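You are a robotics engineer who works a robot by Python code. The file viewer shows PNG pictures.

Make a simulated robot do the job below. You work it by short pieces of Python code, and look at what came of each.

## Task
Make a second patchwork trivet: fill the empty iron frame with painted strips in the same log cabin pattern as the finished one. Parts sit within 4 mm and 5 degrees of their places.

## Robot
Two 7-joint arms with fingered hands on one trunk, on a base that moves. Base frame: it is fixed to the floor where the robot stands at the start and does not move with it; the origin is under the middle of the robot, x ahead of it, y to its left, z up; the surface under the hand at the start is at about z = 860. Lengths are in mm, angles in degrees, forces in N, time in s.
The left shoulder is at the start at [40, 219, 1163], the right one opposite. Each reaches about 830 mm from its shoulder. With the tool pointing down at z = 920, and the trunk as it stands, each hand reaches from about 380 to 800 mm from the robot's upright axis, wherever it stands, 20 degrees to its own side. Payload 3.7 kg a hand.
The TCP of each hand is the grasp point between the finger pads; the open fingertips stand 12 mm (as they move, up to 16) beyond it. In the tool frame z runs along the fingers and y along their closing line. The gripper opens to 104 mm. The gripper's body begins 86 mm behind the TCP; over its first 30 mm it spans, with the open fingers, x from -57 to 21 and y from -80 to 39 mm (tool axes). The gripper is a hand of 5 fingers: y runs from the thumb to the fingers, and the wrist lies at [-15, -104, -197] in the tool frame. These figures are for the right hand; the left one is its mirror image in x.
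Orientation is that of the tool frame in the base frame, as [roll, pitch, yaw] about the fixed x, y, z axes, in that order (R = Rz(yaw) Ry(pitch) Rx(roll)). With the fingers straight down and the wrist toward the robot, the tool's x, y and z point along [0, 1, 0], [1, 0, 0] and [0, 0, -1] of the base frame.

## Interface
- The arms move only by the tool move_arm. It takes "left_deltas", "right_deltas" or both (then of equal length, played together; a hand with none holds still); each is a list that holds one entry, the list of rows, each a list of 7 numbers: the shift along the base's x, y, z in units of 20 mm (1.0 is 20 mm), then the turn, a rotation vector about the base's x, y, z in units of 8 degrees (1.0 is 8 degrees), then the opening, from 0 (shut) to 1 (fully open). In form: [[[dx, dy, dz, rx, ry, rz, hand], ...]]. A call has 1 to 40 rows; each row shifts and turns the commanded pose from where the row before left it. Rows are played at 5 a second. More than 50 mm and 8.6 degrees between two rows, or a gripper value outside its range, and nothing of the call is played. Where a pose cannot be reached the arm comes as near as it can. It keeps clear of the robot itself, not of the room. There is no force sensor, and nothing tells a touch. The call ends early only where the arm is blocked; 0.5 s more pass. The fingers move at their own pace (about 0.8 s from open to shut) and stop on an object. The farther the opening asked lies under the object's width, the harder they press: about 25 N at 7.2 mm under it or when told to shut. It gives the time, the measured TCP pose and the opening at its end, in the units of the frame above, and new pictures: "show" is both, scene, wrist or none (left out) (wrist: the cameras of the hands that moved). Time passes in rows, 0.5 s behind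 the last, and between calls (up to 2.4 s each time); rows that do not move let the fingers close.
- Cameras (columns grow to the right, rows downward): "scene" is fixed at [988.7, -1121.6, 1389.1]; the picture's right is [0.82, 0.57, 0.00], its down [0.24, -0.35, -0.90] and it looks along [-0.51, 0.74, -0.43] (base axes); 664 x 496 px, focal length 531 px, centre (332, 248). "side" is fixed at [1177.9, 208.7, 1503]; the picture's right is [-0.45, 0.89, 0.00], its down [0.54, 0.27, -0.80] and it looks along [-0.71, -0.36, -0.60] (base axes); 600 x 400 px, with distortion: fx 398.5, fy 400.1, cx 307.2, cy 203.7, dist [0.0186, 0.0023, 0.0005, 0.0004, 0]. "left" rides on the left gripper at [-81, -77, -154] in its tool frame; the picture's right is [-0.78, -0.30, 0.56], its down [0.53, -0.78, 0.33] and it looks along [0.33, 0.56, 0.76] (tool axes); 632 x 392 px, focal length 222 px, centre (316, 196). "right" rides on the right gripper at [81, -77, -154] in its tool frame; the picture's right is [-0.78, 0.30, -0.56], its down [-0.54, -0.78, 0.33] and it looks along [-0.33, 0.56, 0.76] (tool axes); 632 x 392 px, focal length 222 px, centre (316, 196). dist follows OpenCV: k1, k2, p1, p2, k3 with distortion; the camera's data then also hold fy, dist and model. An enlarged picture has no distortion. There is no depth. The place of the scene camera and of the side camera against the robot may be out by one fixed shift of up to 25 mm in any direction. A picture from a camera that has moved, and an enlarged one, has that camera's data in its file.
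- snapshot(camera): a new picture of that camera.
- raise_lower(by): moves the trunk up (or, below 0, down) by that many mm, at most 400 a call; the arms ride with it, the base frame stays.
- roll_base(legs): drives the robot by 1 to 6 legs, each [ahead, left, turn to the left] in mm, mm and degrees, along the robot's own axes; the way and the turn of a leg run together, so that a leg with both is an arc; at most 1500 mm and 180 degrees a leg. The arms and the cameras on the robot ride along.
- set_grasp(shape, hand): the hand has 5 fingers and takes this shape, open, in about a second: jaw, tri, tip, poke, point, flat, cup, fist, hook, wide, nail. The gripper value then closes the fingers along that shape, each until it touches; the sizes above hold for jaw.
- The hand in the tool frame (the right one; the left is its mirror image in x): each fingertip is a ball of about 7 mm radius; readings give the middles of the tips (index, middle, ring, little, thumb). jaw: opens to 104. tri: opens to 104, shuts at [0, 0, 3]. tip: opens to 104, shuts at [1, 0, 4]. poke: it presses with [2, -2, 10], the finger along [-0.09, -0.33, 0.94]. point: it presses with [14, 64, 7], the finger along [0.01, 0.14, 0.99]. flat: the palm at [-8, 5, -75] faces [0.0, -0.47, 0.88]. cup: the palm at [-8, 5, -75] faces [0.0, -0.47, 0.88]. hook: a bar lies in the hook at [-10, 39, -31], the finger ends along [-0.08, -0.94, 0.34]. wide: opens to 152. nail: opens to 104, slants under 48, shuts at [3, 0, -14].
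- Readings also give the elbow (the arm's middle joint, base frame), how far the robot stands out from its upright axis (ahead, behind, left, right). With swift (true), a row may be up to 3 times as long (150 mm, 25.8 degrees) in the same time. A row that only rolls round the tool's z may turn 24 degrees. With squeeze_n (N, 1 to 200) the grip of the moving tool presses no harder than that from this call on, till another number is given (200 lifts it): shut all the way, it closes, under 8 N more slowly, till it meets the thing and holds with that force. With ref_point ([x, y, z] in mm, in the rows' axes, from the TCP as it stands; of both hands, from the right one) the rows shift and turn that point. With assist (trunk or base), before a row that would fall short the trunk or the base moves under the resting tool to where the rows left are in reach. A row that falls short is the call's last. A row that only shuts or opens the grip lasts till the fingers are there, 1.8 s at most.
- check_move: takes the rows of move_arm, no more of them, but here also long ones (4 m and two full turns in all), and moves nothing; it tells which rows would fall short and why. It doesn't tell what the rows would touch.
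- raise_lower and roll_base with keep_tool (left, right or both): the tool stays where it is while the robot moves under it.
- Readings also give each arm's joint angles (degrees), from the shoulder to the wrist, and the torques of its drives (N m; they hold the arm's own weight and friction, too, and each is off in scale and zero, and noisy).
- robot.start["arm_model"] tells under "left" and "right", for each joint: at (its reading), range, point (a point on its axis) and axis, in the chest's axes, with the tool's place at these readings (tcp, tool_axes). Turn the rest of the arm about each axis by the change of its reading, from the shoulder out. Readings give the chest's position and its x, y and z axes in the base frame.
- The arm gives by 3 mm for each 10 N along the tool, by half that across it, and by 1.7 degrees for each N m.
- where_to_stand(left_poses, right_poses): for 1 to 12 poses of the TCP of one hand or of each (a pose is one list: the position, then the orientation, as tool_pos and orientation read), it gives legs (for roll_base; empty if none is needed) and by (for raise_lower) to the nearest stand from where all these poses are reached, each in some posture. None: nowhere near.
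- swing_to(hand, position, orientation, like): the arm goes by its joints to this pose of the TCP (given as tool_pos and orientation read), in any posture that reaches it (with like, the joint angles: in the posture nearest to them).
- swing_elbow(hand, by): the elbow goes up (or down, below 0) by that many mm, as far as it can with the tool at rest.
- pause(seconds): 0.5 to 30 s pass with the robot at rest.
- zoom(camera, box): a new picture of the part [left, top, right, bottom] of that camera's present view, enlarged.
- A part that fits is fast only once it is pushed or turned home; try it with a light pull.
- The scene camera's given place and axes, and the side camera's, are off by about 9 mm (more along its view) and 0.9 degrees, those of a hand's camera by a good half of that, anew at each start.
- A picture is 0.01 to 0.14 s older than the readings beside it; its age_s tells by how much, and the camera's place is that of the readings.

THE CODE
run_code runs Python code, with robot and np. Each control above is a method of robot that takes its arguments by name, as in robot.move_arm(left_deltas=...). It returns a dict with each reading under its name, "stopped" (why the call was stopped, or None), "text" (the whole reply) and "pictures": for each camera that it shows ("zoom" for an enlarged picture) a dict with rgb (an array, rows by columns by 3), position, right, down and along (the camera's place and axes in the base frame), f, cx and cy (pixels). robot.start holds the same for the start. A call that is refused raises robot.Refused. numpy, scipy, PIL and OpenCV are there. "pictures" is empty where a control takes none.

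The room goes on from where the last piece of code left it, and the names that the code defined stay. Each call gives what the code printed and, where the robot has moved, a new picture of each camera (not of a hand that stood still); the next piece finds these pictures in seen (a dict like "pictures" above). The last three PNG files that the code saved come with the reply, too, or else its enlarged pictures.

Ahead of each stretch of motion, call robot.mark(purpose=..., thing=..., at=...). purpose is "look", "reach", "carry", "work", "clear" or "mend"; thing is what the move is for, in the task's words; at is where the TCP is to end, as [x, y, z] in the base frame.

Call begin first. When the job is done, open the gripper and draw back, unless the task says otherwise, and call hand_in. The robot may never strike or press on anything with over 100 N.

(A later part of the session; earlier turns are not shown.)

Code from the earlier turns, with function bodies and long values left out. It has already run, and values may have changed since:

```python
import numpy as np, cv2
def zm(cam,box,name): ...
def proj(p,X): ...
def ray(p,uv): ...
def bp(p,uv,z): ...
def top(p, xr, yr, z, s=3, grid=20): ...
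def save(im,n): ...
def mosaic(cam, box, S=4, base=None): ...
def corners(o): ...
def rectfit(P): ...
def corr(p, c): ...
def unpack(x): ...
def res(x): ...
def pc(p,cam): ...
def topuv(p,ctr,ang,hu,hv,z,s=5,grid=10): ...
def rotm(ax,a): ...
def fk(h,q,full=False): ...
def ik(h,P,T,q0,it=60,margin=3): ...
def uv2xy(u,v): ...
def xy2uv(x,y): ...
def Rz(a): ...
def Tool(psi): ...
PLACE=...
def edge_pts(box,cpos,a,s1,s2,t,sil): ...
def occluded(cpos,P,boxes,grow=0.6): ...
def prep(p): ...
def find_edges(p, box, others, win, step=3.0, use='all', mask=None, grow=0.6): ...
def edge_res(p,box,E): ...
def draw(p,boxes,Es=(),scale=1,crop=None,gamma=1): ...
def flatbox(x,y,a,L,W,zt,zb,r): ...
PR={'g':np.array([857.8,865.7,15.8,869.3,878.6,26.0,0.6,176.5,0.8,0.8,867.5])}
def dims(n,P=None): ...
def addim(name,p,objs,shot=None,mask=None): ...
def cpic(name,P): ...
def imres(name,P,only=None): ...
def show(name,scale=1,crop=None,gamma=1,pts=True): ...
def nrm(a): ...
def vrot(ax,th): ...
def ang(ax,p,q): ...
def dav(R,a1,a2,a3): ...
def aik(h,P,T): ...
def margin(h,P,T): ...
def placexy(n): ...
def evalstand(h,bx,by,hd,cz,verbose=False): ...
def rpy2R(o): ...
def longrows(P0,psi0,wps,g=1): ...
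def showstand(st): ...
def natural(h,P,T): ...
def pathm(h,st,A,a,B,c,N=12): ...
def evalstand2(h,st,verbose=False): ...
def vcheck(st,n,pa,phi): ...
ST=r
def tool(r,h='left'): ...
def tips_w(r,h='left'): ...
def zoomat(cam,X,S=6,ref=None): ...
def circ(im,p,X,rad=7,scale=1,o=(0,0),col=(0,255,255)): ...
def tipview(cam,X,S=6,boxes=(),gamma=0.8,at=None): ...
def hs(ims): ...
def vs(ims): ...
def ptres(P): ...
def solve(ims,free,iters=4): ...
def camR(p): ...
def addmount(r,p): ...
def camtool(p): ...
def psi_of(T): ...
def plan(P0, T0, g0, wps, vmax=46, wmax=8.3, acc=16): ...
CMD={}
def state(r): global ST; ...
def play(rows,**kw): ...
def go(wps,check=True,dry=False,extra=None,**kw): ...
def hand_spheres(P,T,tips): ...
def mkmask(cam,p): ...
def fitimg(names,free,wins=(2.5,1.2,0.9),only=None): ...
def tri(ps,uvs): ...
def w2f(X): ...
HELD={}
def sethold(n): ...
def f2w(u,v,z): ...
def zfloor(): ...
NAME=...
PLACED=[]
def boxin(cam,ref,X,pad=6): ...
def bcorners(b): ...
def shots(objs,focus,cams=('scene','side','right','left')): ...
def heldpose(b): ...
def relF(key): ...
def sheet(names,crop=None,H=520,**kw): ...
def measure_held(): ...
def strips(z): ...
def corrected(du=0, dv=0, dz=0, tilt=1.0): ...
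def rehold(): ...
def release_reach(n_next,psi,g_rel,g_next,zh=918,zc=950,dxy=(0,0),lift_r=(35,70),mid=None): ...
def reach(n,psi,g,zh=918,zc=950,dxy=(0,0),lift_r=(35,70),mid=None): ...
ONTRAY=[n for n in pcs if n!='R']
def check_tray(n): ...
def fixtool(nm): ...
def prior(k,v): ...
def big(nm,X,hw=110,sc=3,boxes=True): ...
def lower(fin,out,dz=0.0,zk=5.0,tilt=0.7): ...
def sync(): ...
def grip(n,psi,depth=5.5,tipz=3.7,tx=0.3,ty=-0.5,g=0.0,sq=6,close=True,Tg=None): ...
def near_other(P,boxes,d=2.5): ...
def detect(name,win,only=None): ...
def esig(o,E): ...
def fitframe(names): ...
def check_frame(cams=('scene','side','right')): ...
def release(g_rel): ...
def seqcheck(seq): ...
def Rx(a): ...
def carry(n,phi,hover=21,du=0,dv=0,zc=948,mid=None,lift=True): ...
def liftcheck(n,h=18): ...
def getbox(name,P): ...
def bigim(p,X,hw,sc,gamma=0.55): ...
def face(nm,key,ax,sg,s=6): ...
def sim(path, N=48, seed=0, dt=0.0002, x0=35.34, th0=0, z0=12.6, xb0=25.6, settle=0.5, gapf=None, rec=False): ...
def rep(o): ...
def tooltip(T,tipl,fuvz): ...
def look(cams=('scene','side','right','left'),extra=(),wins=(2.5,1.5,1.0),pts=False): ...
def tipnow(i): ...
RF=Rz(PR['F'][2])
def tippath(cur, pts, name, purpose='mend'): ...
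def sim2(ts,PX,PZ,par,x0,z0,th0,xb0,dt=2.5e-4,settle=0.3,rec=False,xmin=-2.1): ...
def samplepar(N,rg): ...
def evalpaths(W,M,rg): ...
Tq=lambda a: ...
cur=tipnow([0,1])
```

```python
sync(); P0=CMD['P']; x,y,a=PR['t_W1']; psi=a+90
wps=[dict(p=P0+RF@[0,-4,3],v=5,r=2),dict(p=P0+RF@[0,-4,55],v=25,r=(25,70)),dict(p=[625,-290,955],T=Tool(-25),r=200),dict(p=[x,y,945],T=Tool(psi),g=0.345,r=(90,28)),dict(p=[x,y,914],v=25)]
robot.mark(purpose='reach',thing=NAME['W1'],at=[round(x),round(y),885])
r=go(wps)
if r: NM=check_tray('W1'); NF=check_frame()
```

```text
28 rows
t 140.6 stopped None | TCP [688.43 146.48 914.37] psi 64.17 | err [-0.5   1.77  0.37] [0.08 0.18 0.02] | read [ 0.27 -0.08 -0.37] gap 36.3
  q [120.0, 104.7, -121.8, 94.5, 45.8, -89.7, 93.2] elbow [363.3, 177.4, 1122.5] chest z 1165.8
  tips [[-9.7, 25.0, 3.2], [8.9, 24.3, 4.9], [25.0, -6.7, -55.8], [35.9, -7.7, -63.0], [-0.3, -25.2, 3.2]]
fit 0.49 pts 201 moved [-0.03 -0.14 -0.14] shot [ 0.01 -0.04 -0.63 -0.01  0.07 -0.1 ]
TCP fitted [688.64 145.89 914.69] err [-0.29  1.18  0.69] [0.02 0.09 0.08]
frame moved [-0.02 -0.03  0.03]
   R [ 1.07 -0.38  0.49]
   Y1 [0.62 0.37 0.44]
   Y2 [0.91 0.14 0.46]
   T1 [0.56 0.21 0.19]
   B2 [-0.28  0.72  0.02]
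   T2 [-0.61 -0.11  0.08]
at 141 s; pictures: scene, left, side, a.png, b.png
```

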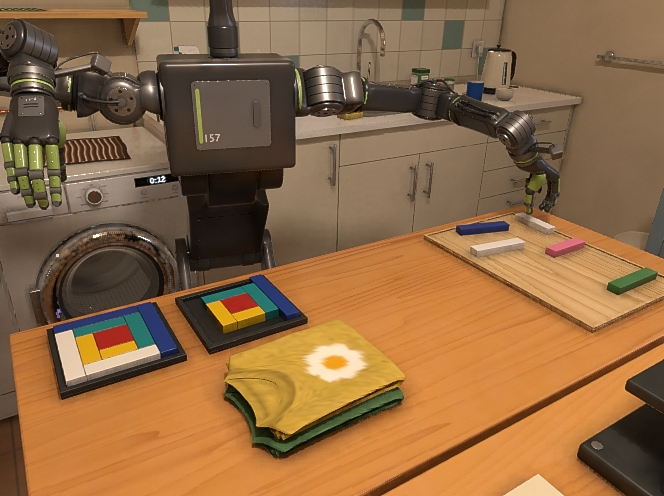

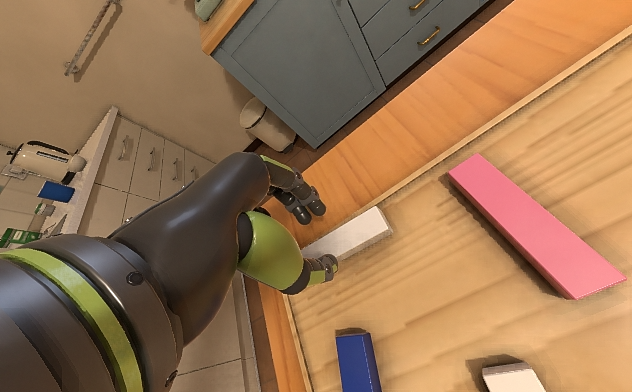

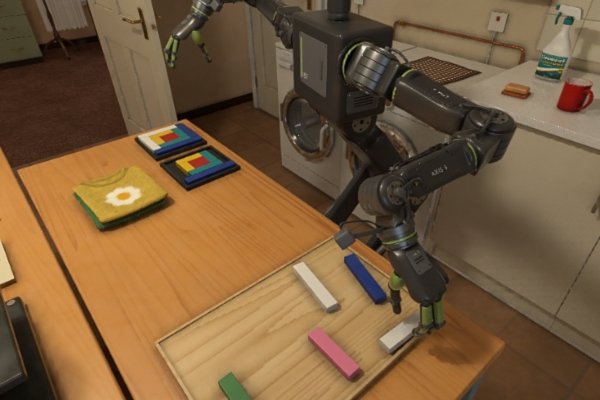

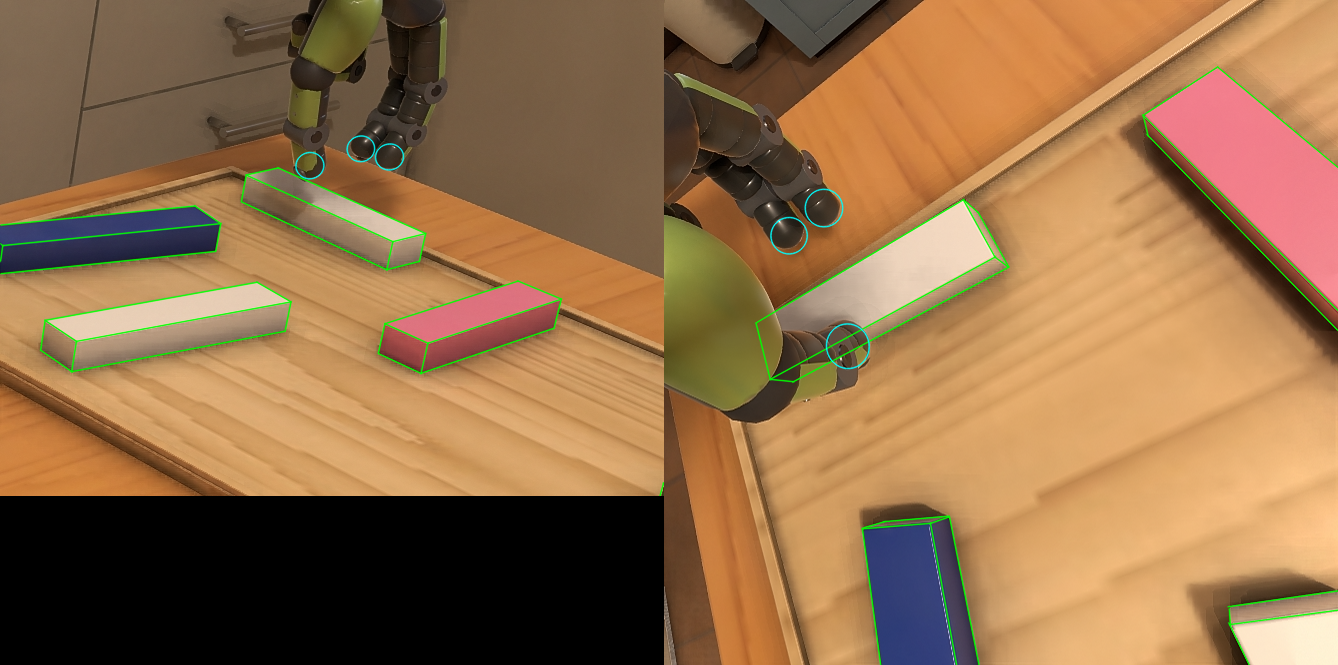

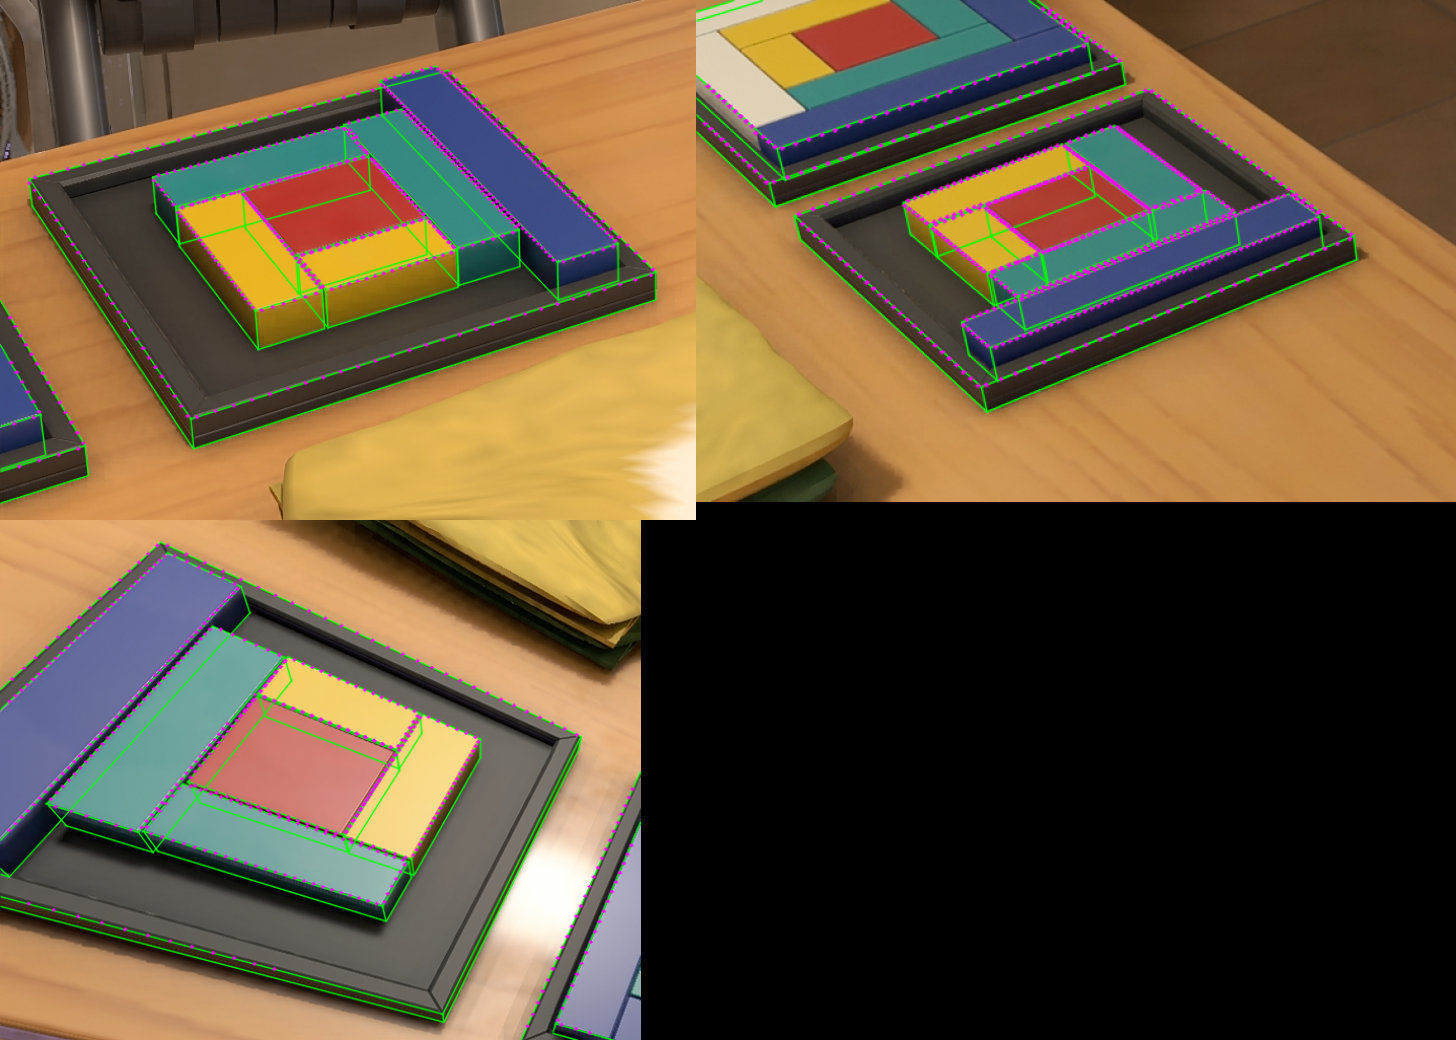

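```python
B=placexy('W1'); c=PR['F'][2]; A=PR['t_W1'][:2]; a=PR['t_W1'][2]+90
t=robot.check_move(left_deltas=[longrows(CMD['P'],psi_of(CMD['T']),[(np.r_[A,884],a),(np.r_[A,950],a),([640,-230,950],25),(np.r_[B,950],c),(np.r_[B,890],c)])])['text'].split('\n')[0]; print(t)
if 'every row' in t:
    grip('W1',a,depth=4.3,tipz=3.5,tx=0,ty=-0.6,sq=6,Tg=Tool(a)@Rx(-0.5))
    if 17<ST['left_finger_gap']<27: NM=liftcheck('W1')
```

```text
every row is in reach
5 rows
t 143.8 stopped None | TCP [689.62 143.98 884.55] psi 64.13 | err [ 0.46 -1.11 -0.43] [-0.04  0.    0.12] | read [-1.42  1.72 -0.35] gap 20.9
  q [117.6, 103.1, -126.7, 93.5, 45.7, -84.7, 98.2] elbow [369.7, 175.2, 1128.4] chest z 1165.8
  tips [[-8.5, 17.0, 4.3], [7.6, 18.1, 3.2], [24.5, -6.0, -64.0], [36.4, -5.8, -68.4], [0.9, -19.2, 2.4]]
in hand [-0.   -0.63  7.5 ]
3 rows
t 144.8 stopped None | TCP [689.29 142.65 902.69] psi 64.13 | err [ 0.13 -2.44 -0.29] [-0.09  0.05  0.12] | read [-0.19  0.05  0.01] gap 20.8
  q [117.8, 103.7, -123.2, 94.6, 45.8, -87.7, 96.0] elbow [365.3, 179.1, 1128.0] chest z 1165.8
  tips [[-8.5, 17.0, 4.3], [8.2, 16.5, 2.9], [25.0, -4.9, -65.2], [37.2, -4.7, -70.0], [0.9, -19.2, 2.4]]
fit 0.39 pose-pred [ 0.18 -1.86  0.11  0.08  1.41  1.37] sd [0.06 0.07 0.08 0.11 0.4  0.11]
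TCP fitted [689.21 142.43 902.31] err [ 0.05 -2.65 -0.67] [-0.13 -0.03  0.14]
tips in piece frame (z from top) [[  8.66  16.9   -5.94]
 [ -8.07  16.4   -4.96]
 [ -0.75 -19.27  -3.64]]
at 145 s; pictures: scene, left, side, a.png
```

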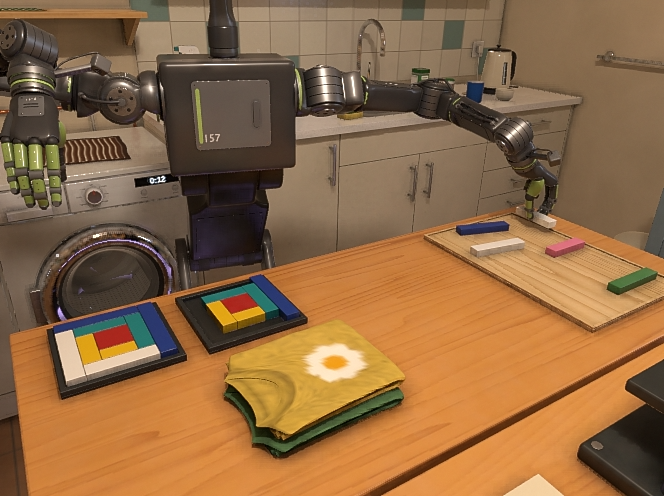

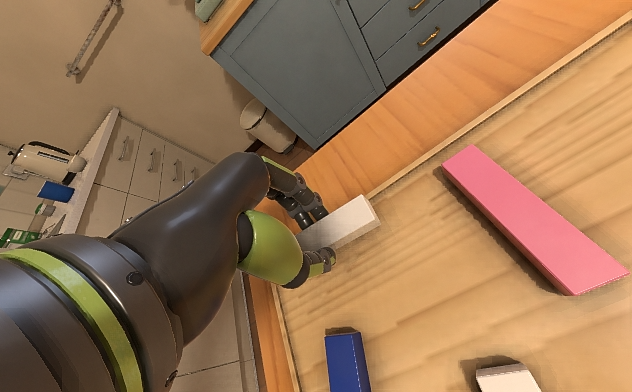

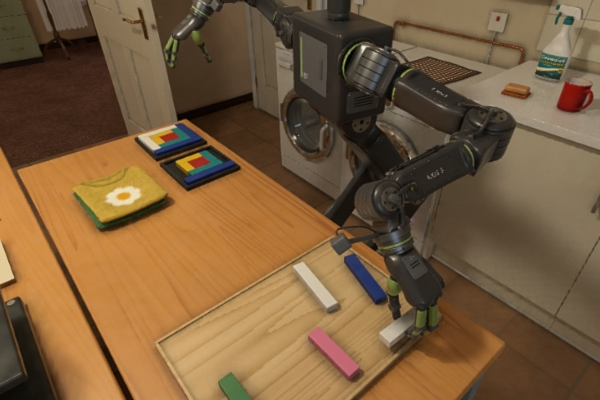

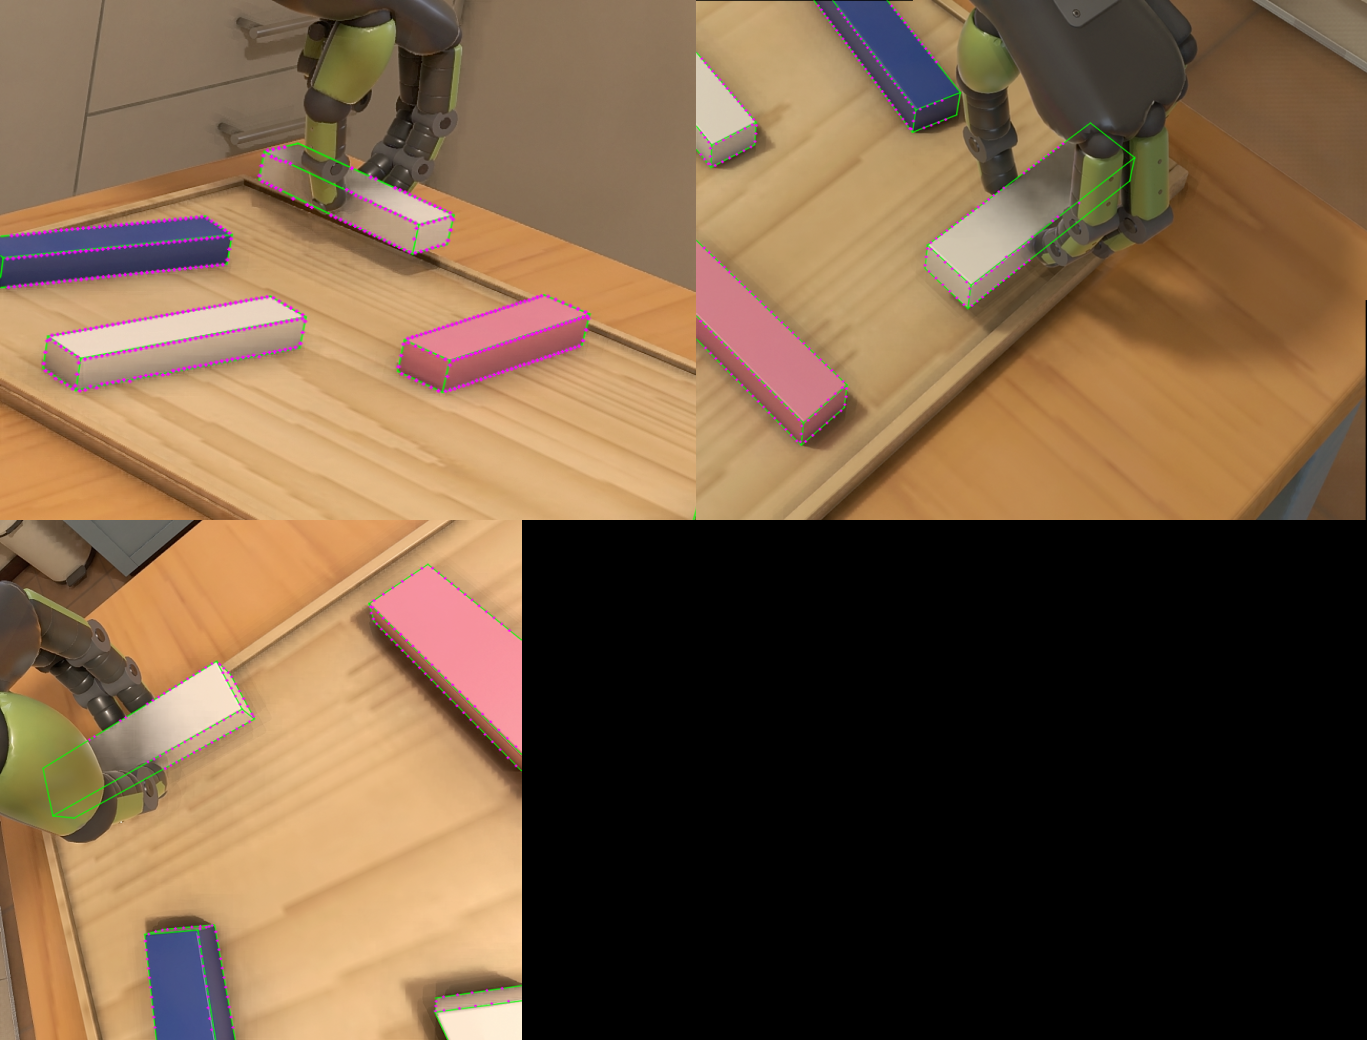

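```python
def carry2(n,phi,mid,hover=27,du=0,dv=0,zc=945,v=36):
    Tn=Tool(PR['F'][2]+phi); u,vv,a=PLACE[n]; pt=PR['g'][5]
    Rp=min((Rz(PR['F'][2]+a+k*180) for k in(0,1)),key=lambda R:np.abs(R@HELD['R'].T-Tn).sum()); Tg=Rp@HELD['R'].T
    cw=f2w(u*pt+du,vv*pt+dv,zfloor()+PR['g'][2]/2+hover); tgt=cw-Tg@HELD['c']; P0=CMD['P']
    robot.mark(purpose='carry',thing=NAME[n],at=(tgt-[0,0,hover-12]).round().tolist())
    return go([dict(p=[P0[0],P0[1],zc],r=(30,70),v=18)]+[dict(p=[m[0],m[1],zc],T=Tool(m[2]),r=200,v=v) for m in mid]+[dict(p=[tgt[0],tgt[1],zc],T=Tg,r=(80,25),v=v),dict(p=tgt,v=14)])
rehold(); sync(); ONTRAY.remove('W1')
r=carry2('W1',0,[(640,-230,25)],du=2.5)
if r:
    print(ST['left_finger_gap']); NM=measure_held(); fixtool(NM[-1])
    def tips_in_piece():
        c,R,_,_=getbox(HELD['key'],PR); X=ST['P']+np.array(ST['left_fingertips'])@ST['T'].T; return ((X-c)@R-[0,0,PR['g'][2]/2])[[0,1,4]]
    print(tips_in_piece())
```

```text
27 rows
t 151.4 stopped None | TCP [ 449.78 -590.54  907.79] psi -22.40 | err [-1.05  2.36 -0.64] [ 0.04 -0.15  0.05] | read [0.62 0.34 0.81] gap 19.8
  q [97.9, 5.0, -110.1, 90.2, 61.0, -77.0, 107.3] elbow [478.0, -280.0, 1203.0] chest z 1165.5
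  tips [[-8.5, 17.0, 4.3], [9.1, 16.7, 3.7], [25.0, -3.0, -65.6], [37.2, -4.3, -70.6], [0.9, -19.2, 2.4]]
19.8
fit 0.31 pose-pred [ 0.89 -0.76  1.44  0.24 -2.45 -1.  ] sd [0.05 0.05 0.06 0.08 0.35 0.09]
{'shot_right39': array([ 0.61,  0.51,  0.11, -0.01, -0.03,  0.07]), 'shot_left39': array([-0.78, -1.22, -0.44,  0.06,  0.02, -0.  ])}
rel. to its place (u,v,z,yaw,tilt u,tilt v): [ 1.74  1.43 27.8   0.31 -0.89  2.34]
TCP fitted [ 450.7  -591.26  908.96] err [-0.13  1.64  0.53] [-0.01 -0.17  0.02]
[[  8.74  16.78  -5.62]
 [ -8.87  16.54  -5.18]
 [ -0.82 -19.42  -4.74]]
at 151 s; pictures: scene, left, side, a.png
```

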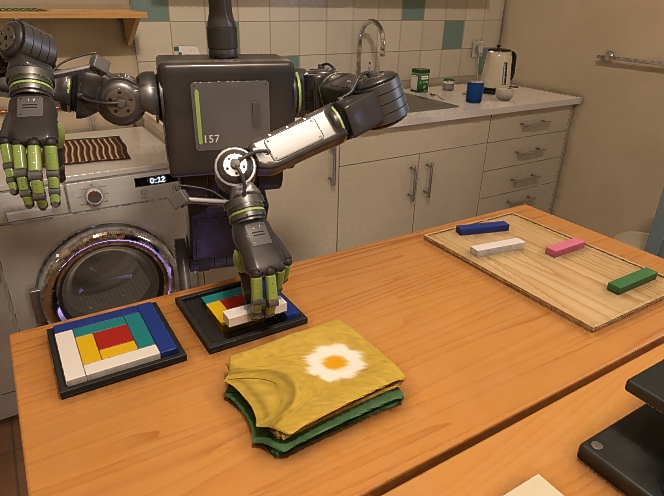

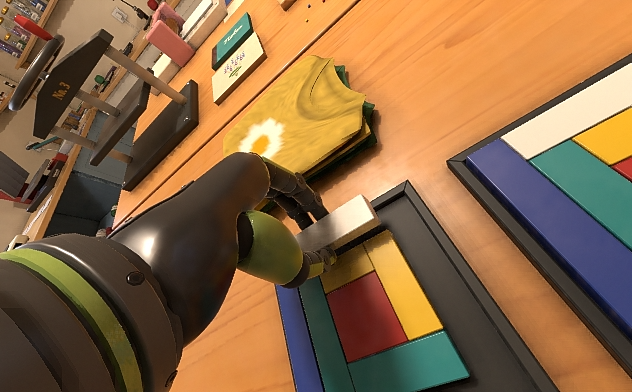

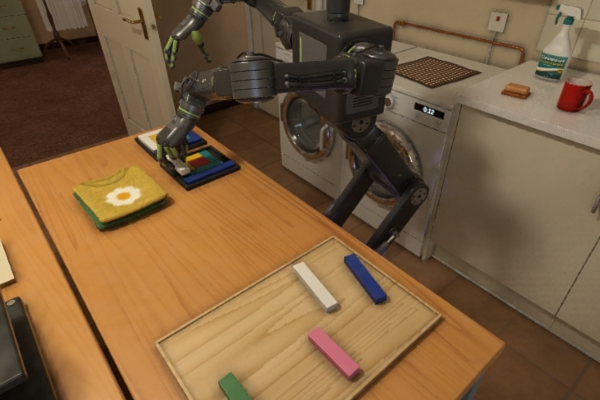

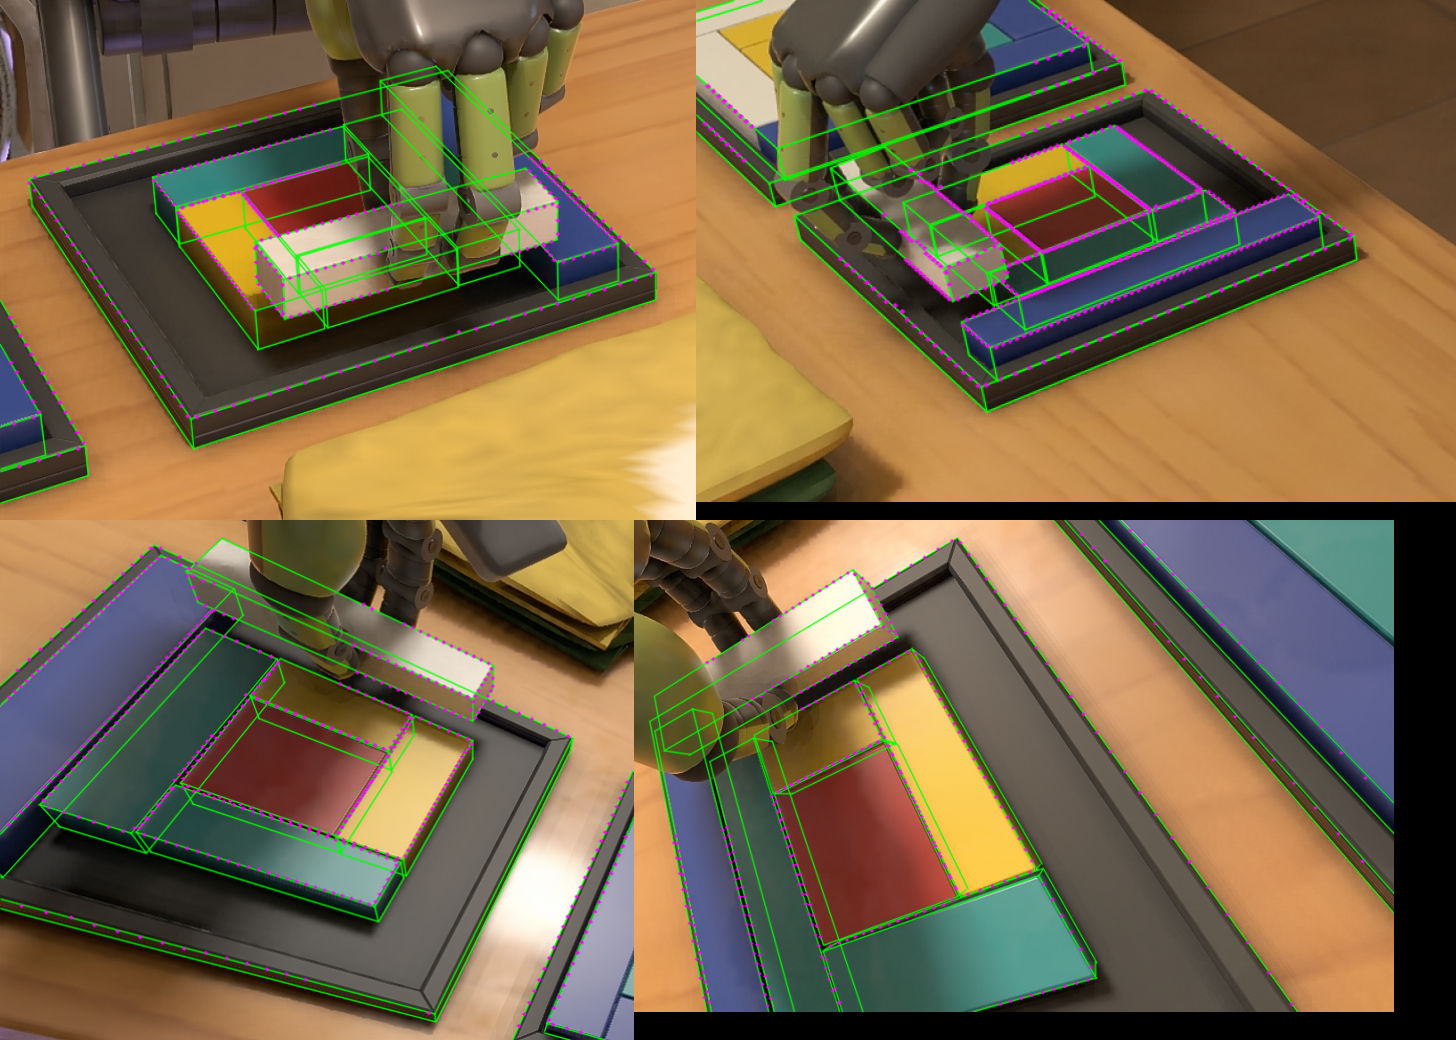

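```python
import inspect
print(PLACE); print(PR['g'])
def corners(key):
    b=getbox(key,PR); c,R,h=b[0],b[1],b[2]
    return np.array([w2f(c+R@(np.array([sx,sy,-1])*h))-[0,0,zfloor()] for sx,sy in((1,1),(1,-1),(-1,-1),(-1,1))])
for n in PLACED: print(n,corners('f_'+n)[:,:2].round(1).tolist())
print('W1',corners(HELD['key']).round(1).tolist())
print(tips_in_piece()); print(ST['P'],CMD['P']); print(ST['left_fingertips'])
print([k for k in ST.keys()])
```

```text
{'R': (0, 0, 0), 'Y1': (1.5, 0, 90), 'Y2': (0.5, -1.5, 0), 'T1': (-1.5, -0.5, 90), 'T2': (0, 1.5, 0), 'W1': (2.5, 0, 90), 'W2': (0.5, -2.5, 0), 'B1': (-2.5, -0.5, 90), 'B2': (0, 2.5, 0)}
[861.   869.17  16.6  873.67 882.99  26.03   0.83 176.27   0.91   1.18 868.  ]
R [[-24.8, 25.0], [26.5, 25.5], [26.9, -25.8], [-24.3, -26.2]]
Y1 [[26.9, 25.9], [52.1, 26.1], [52.5, -25.1], [27.3, -25.3]]
Y2 [[52.5, -26.0], [52.7, -51.2], [-24.6, -51.8], [-24.8, -26.6]]
T1 [[-51.2, 25.8], [-26.0, 25.9], [-25.8, -51.4], [-51.0, -51.5]]
B2 [[77.4, 78.4], [77.4, 53.2], [-77.9, 53.2], [-78.0, 78.4]]
T2 [[51.0, 51.6], [51.0, 26.4], [-52.2, 26.3], [-52.3, 51.5]]
W1 [[79.3, -50.3, 28.1], [54.2, -50.4, 29.1], [53.6, 52.9, 27.5], [78.8, 53.0, 26.5]]
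[[  8.74  16.78  -5.62]
 [ -8.87  16.54  -5.18]
 [ -0.82 -19.42  -4.74]]
[ 450.7  -591.26  908.96] [ 450.83 -592.9   908.43]
[[-8.5, 17.0, 4.3], [9.1, 16.7, 3.7], [25.0, -3.0, -65.6], [37.2, -4.3, -70.6], [0.9, -19.2, 2.4]]
['stopped', 'text', 'clock', 'left_tool_pos', 'left_orientation', 'left_finger_gap', 'left_shape', 'left_fingertips', 'left_joint angles', 'left_joint torques', 'left_elbow', 'right_tool_pos', 'right_orientation', 'right_finger_gap', 'right_shape', 'right_fingertips', 'right_joint angles', 'right_joint torques', 'right_elbow', "left joints allow a turn about the tool's z of", 'trunk travel left (down, up)', 'robot x, y, heading', 'stands out', 'chest position', 'chest axes', 'pictures', 'lp', 'P', 'T']
at 151 s; pictures: none, as the robot has not moved
```

```python
names=measure_held(); fixtool(names[-1])
```

```text
fit 0.31 pose-pred [-0.04 -0.03  0.27  0.27 -2.52 -0.95] sd [0.05 0.05 0.06 0.08 0.34 0.09]
{'shot_right40': array([ 0.59,  0.48,  0.14, -0.01, -0.03,  0.07]), 'shot_left40': array([-0.77, -1.18, -0.42,  0.07,  0.01, -0.02])}
rel. to its place (u,v,z,yaw,tilt u,tilt v): [ 1.74  1.43 27.8   0.31 -0.88  2.38]
TCP fitted [ 450.7  -591.21  908.94] err [-0.14  1.69  0.52] [-0.02 -0.18  0.03]
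at 151 s; pictures: a.png
```

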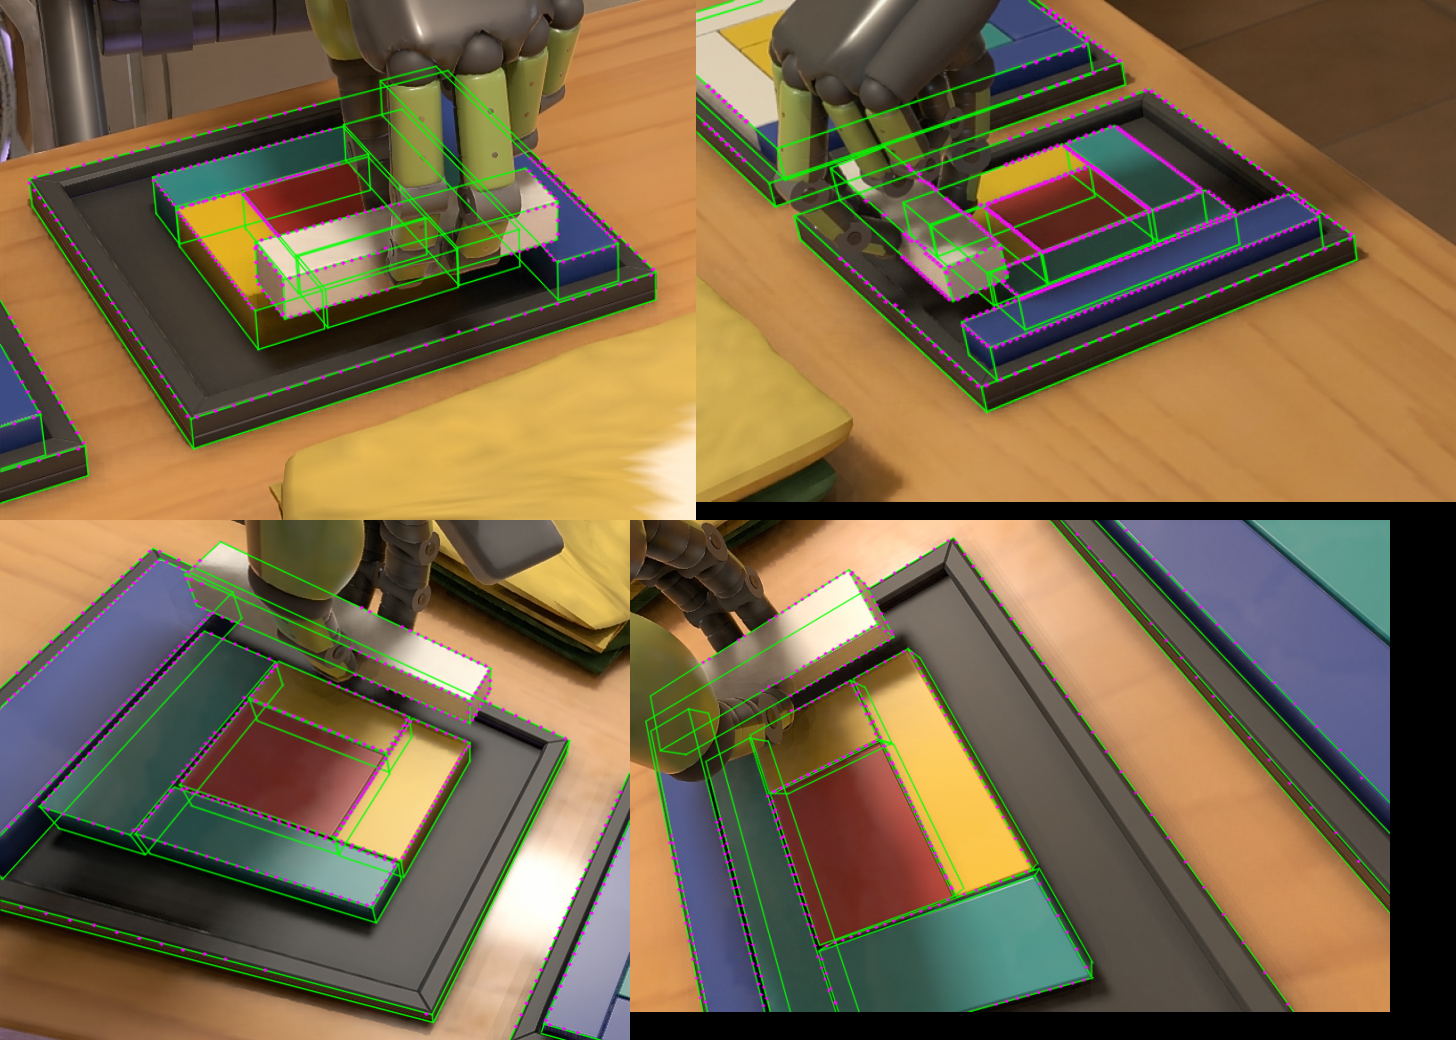

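```python
rehold()
P1,T1=corrected(2.0,0.3,21,1.0); P2,T2=corrected(2.0,0.3,13.0,1.0)
robot.mark(purpose='carry',thing=NAME['W1'],at=P2.round().tolist())
go([dict(p=P1,T=T1,r=4,v=8),dict(p=P2,T=T2,v=6)])
names=measure_held(); fixtool(names[-1]); print(tips_in_piece(), ST['left_finger_gap'])
```

```text
4 rows
t 152.5 stopped None | TCP [ 449.25 -591.99  895.01] psi -23.05 | err [-1.12  2.04  1.38] [-0.1   0.18 -0.3 ] | read [ 0.15 -0.81 -0.31] gap 19.8
  q [97.5, 3.4, -112.7, 90.1, 58.6, -76.3, 109.6] elbow [476.7, -286.1, 1195.2] chest z 1163.9
  tips [[-8.5, 17.0, 4.3], [9.1, 16.7, 3.7], [25.0, -3.0, -65.6], [37.2, -4.3, -70.6], [0.9, -19.2, 2.4]]
fit 0.3 pose-pred [ 0.99 -1.07 -0.22 -0.16 -0.34 -0.01] sd [0.05 0.06 0.07 0.09 0.35 0.1 ]
{'shot_right41': array([ 0.56,  0.49,  0.22, -0.01, -0.05,  0.08]), 'shot_left41': array([ 0.05, -0.89,  1.31,  0.11,  0.13, -0.14])}
rel. to its place (u,v,z,yaw,tilt u,tilt v): [ 2.26 -0.38 13.65 -0.51 -0.22  0.65]
TCP fitted [ 450.45 -593.21  894.1 ] err [0.08 0.82 0.48] [-0.32  0.21 -0.29]
[[  8.71  17.03  -6.17]
 [ -8.89  16.73  -5.79]
 [ -0.73 -19.2   -5.59]] 19.8
at 153 s; pictures: scene, left, side, a.png
```

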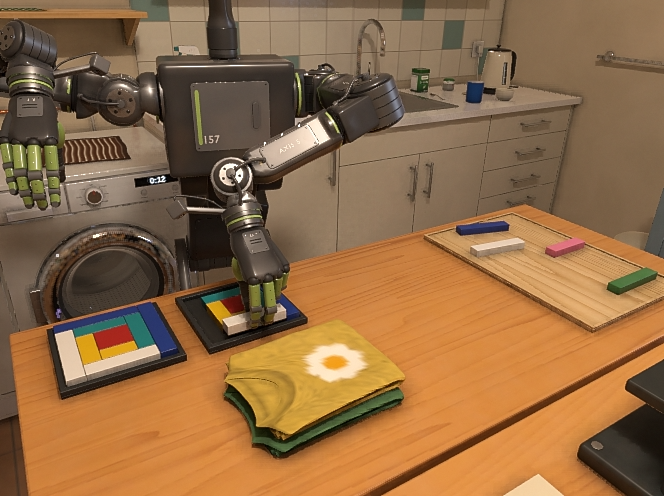

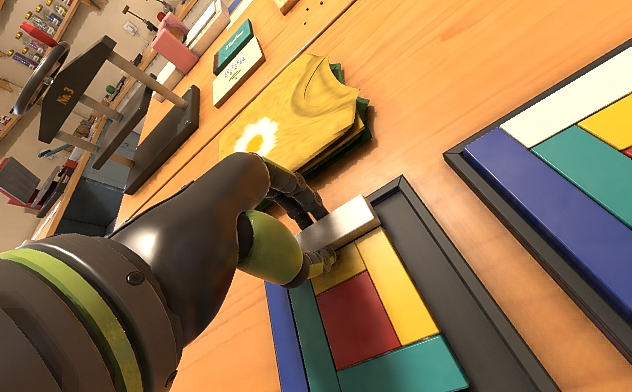

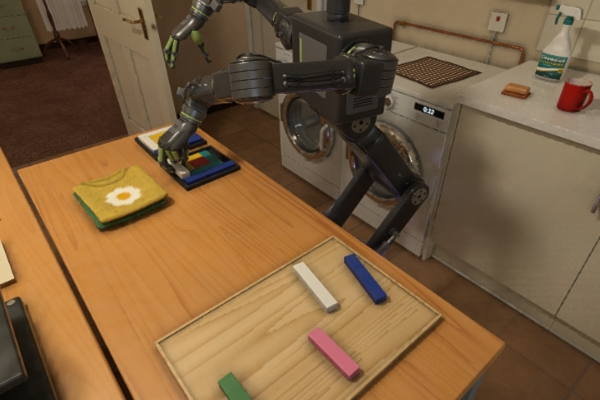

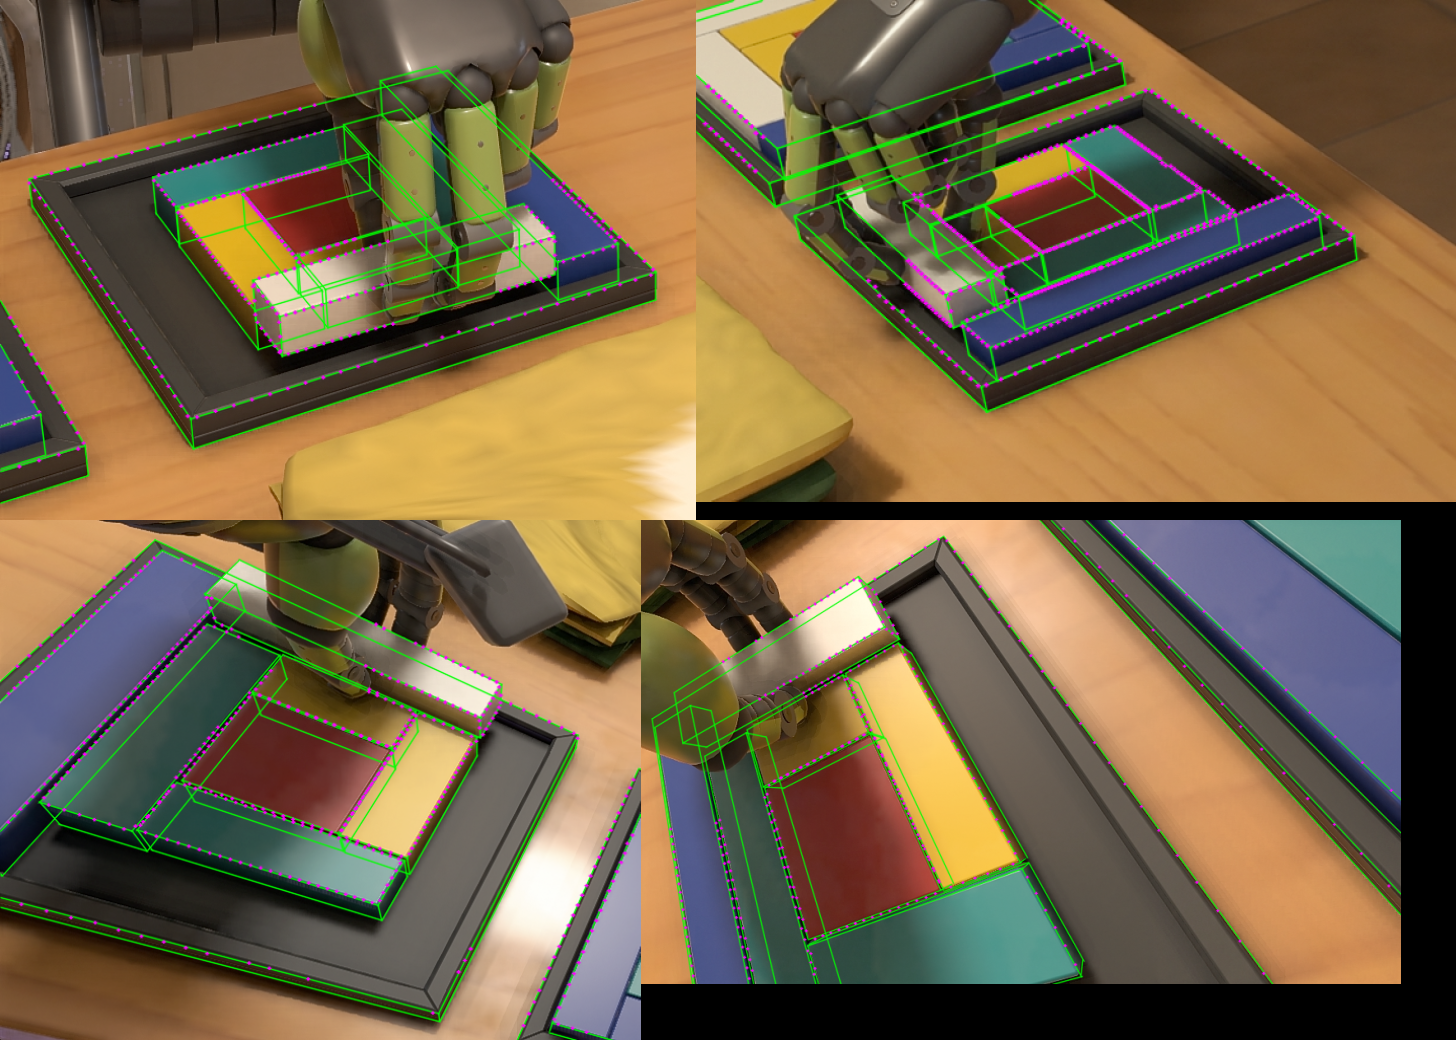

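```python
rehold()
P2,T2=corrected(-0.2,0.4,13.2,0.5)
robot.mark(purpose='carry',thing=NAME['W1'],at=P2.round().tolist())
go([dict(p=P2,T=T2,v=2)])
names=measure_held(); fixtool(names[-1]); print(tips_in_piece(), ST['left_finger_gap'])
print(corners(HELD['key']).round(1).tolist())
```

```text
3 rows
t 153.4 stopped None | TCP [ 449.05 -591.74  894.92] psi -22.43 | err [0.67 0.64 1.75] [-0.26  0.01 -0.19] | read [-1.05  0.64  0.08] gap 20.5
  q [97.4, 3.3, -112.7, 90.6, 58.2, -77.1, 110.7] elbow [476.7, -285.1, 1196.4] chest z 1164.0
  tips [[-8.5, 17.0, 4.3], [9.0, 18.1, 4.1], [25.0, -3.0, -65.6], [37.2, -4.3, -70.6], [-0.7, -18.5, 3.9]]
fit 0.3 pose-pred [ 0.13 -0.24 -0.88  0.11 -0.41 -0.1 ] sd [0.06 0.06 0.07 0.09 0.36 0.1 ]
{'shot_right42': array([ 0.71,  0.65,  0.32, -0.02, -0.07,  0.1 ]), 'shot_left42': array([-0.14,  0.57,  0.2 ,  0.03,  0.16, -0.11])}
rel. to its place (u,v,z,yaw,tilt u,tilt v): [ 0.65  0.3  13.59  0.22 -0.09  0.57]
TCP fitted [ 448.69 -591.63  894.33] err [0.32 0.74 1.16] [-0.44  0.11 -0.18]
[[  8.63  16.42  -5.75]
 [ -8.87  17.57  -5.75]
 [  0.74 -19.04  -6.88]] 20.5
[[78.4, -51.3, 13.5], [53.2, -51.4, 13.8], [52.8, 51.9, 13.6], [78.0, 52.0, 13.4]]
at 153 s; pictures: scene, side, a.png
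```

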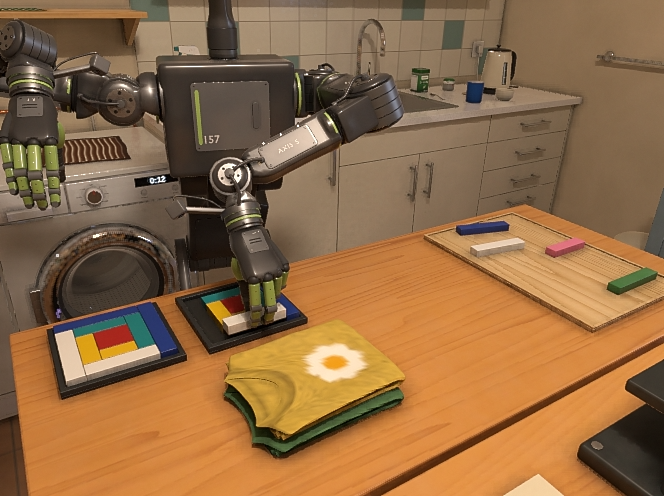

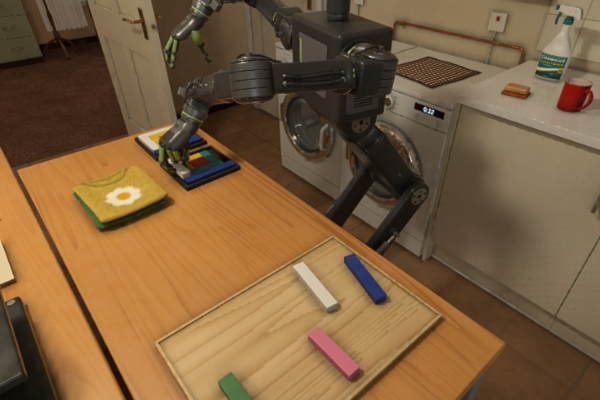

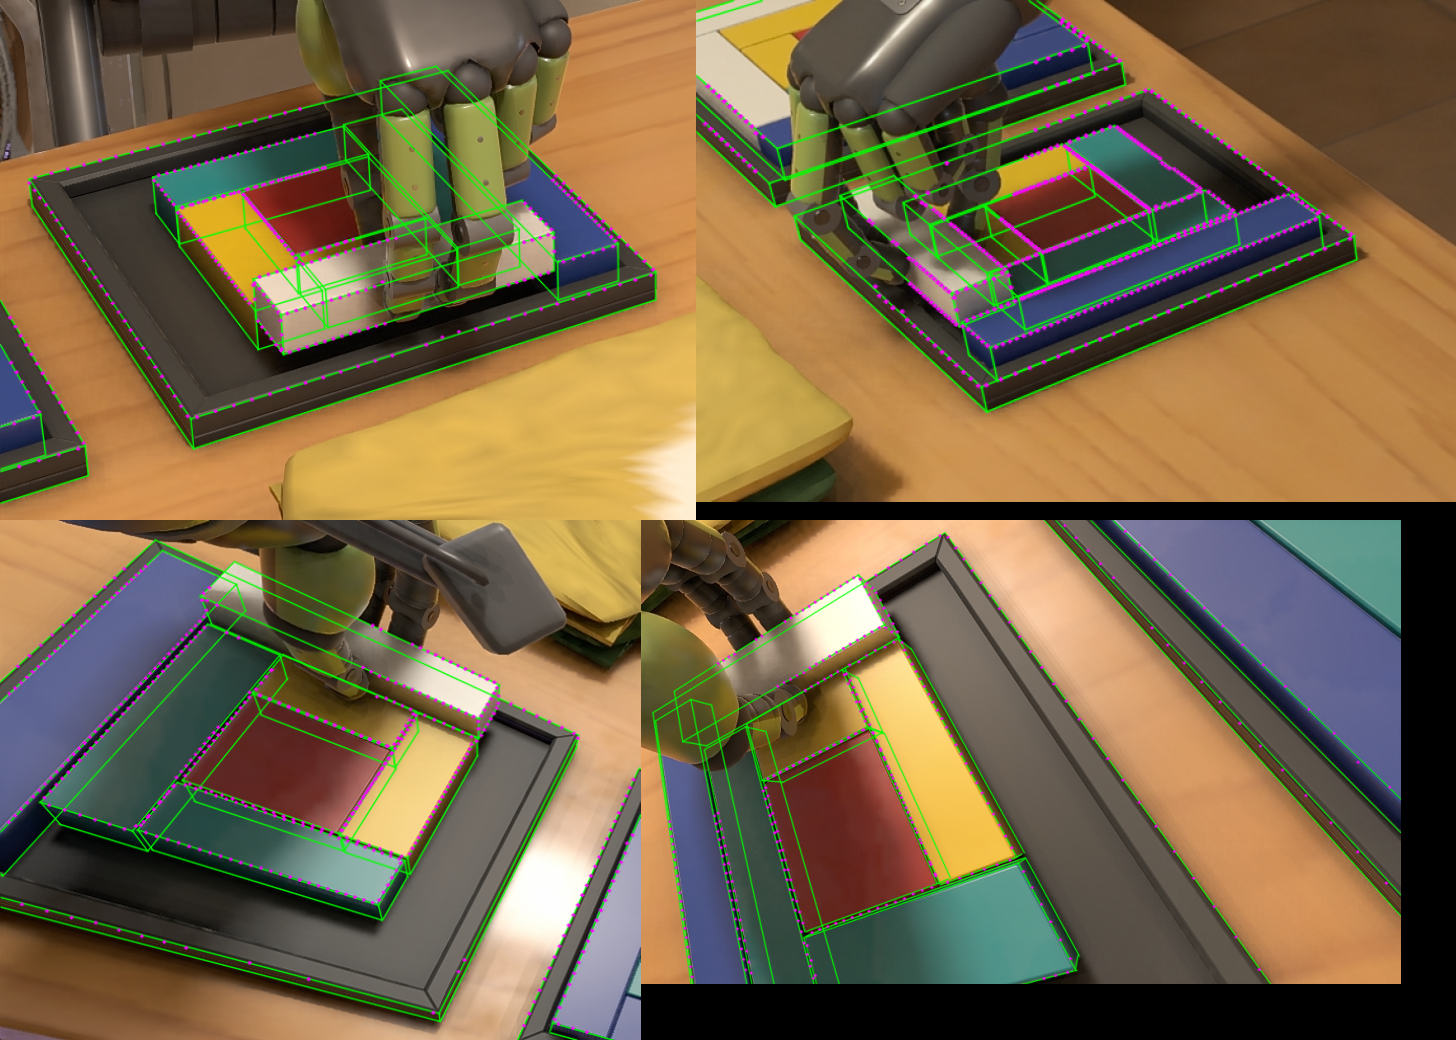

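```python
play(release(0.32))
names=look()
print(corners('f_W1').round(1).tolist())
```

```text
t 154.7 stopped None | TCP [ 447.88 -591.03  894.18] psi -22.32 | err [-0.49  1.34  1.02] [-0.16  0.07 -0.07] | read [-0.18  0.33  0.42] gap 36.3
  q [97.4, 3.3, -112.8, 90.7, 58.1, -77.2, 110.8] elbow [476.7, -285.1, 1196.4] chest z 1163.9
  tips [[-9.0, 23.8, 4.5], [9.1, 24.3, 4.4], [25.2, -6.9, -56.5], [37.1, -6.5, -65.1], [0.0, -26.6, 2.6]]
   R [ 0.55 -0.62  0.62]
   Y1 [-0.02 -0.19  1.99]
   Y2 [0.06 0.09 0.62]
   T1 [0.35 0.1  0.6 ]
   B2 [-0.46  0.79 -0.03]
   T2 [-1.11 -0.24  0.04]
   W1 [1.63 1.02 1.28]
TCP fitted [ 448.5  -591.13  894.04] err [0.13 1.24 0.87] [-0.34  0.11 -0.12]
tips [[88.64 -8.33 23.98]
 [89.1   9.77 23.85]
 [38.19  0.57 24.28]]
[[80.4, -50.3, 0.0], [55.3, -50.9, 0.0], [52.9, 52.4, 0.0], [78.1, 52.9, 0.0]]
at 155 s; pictures: scene, left, side, a.png
```

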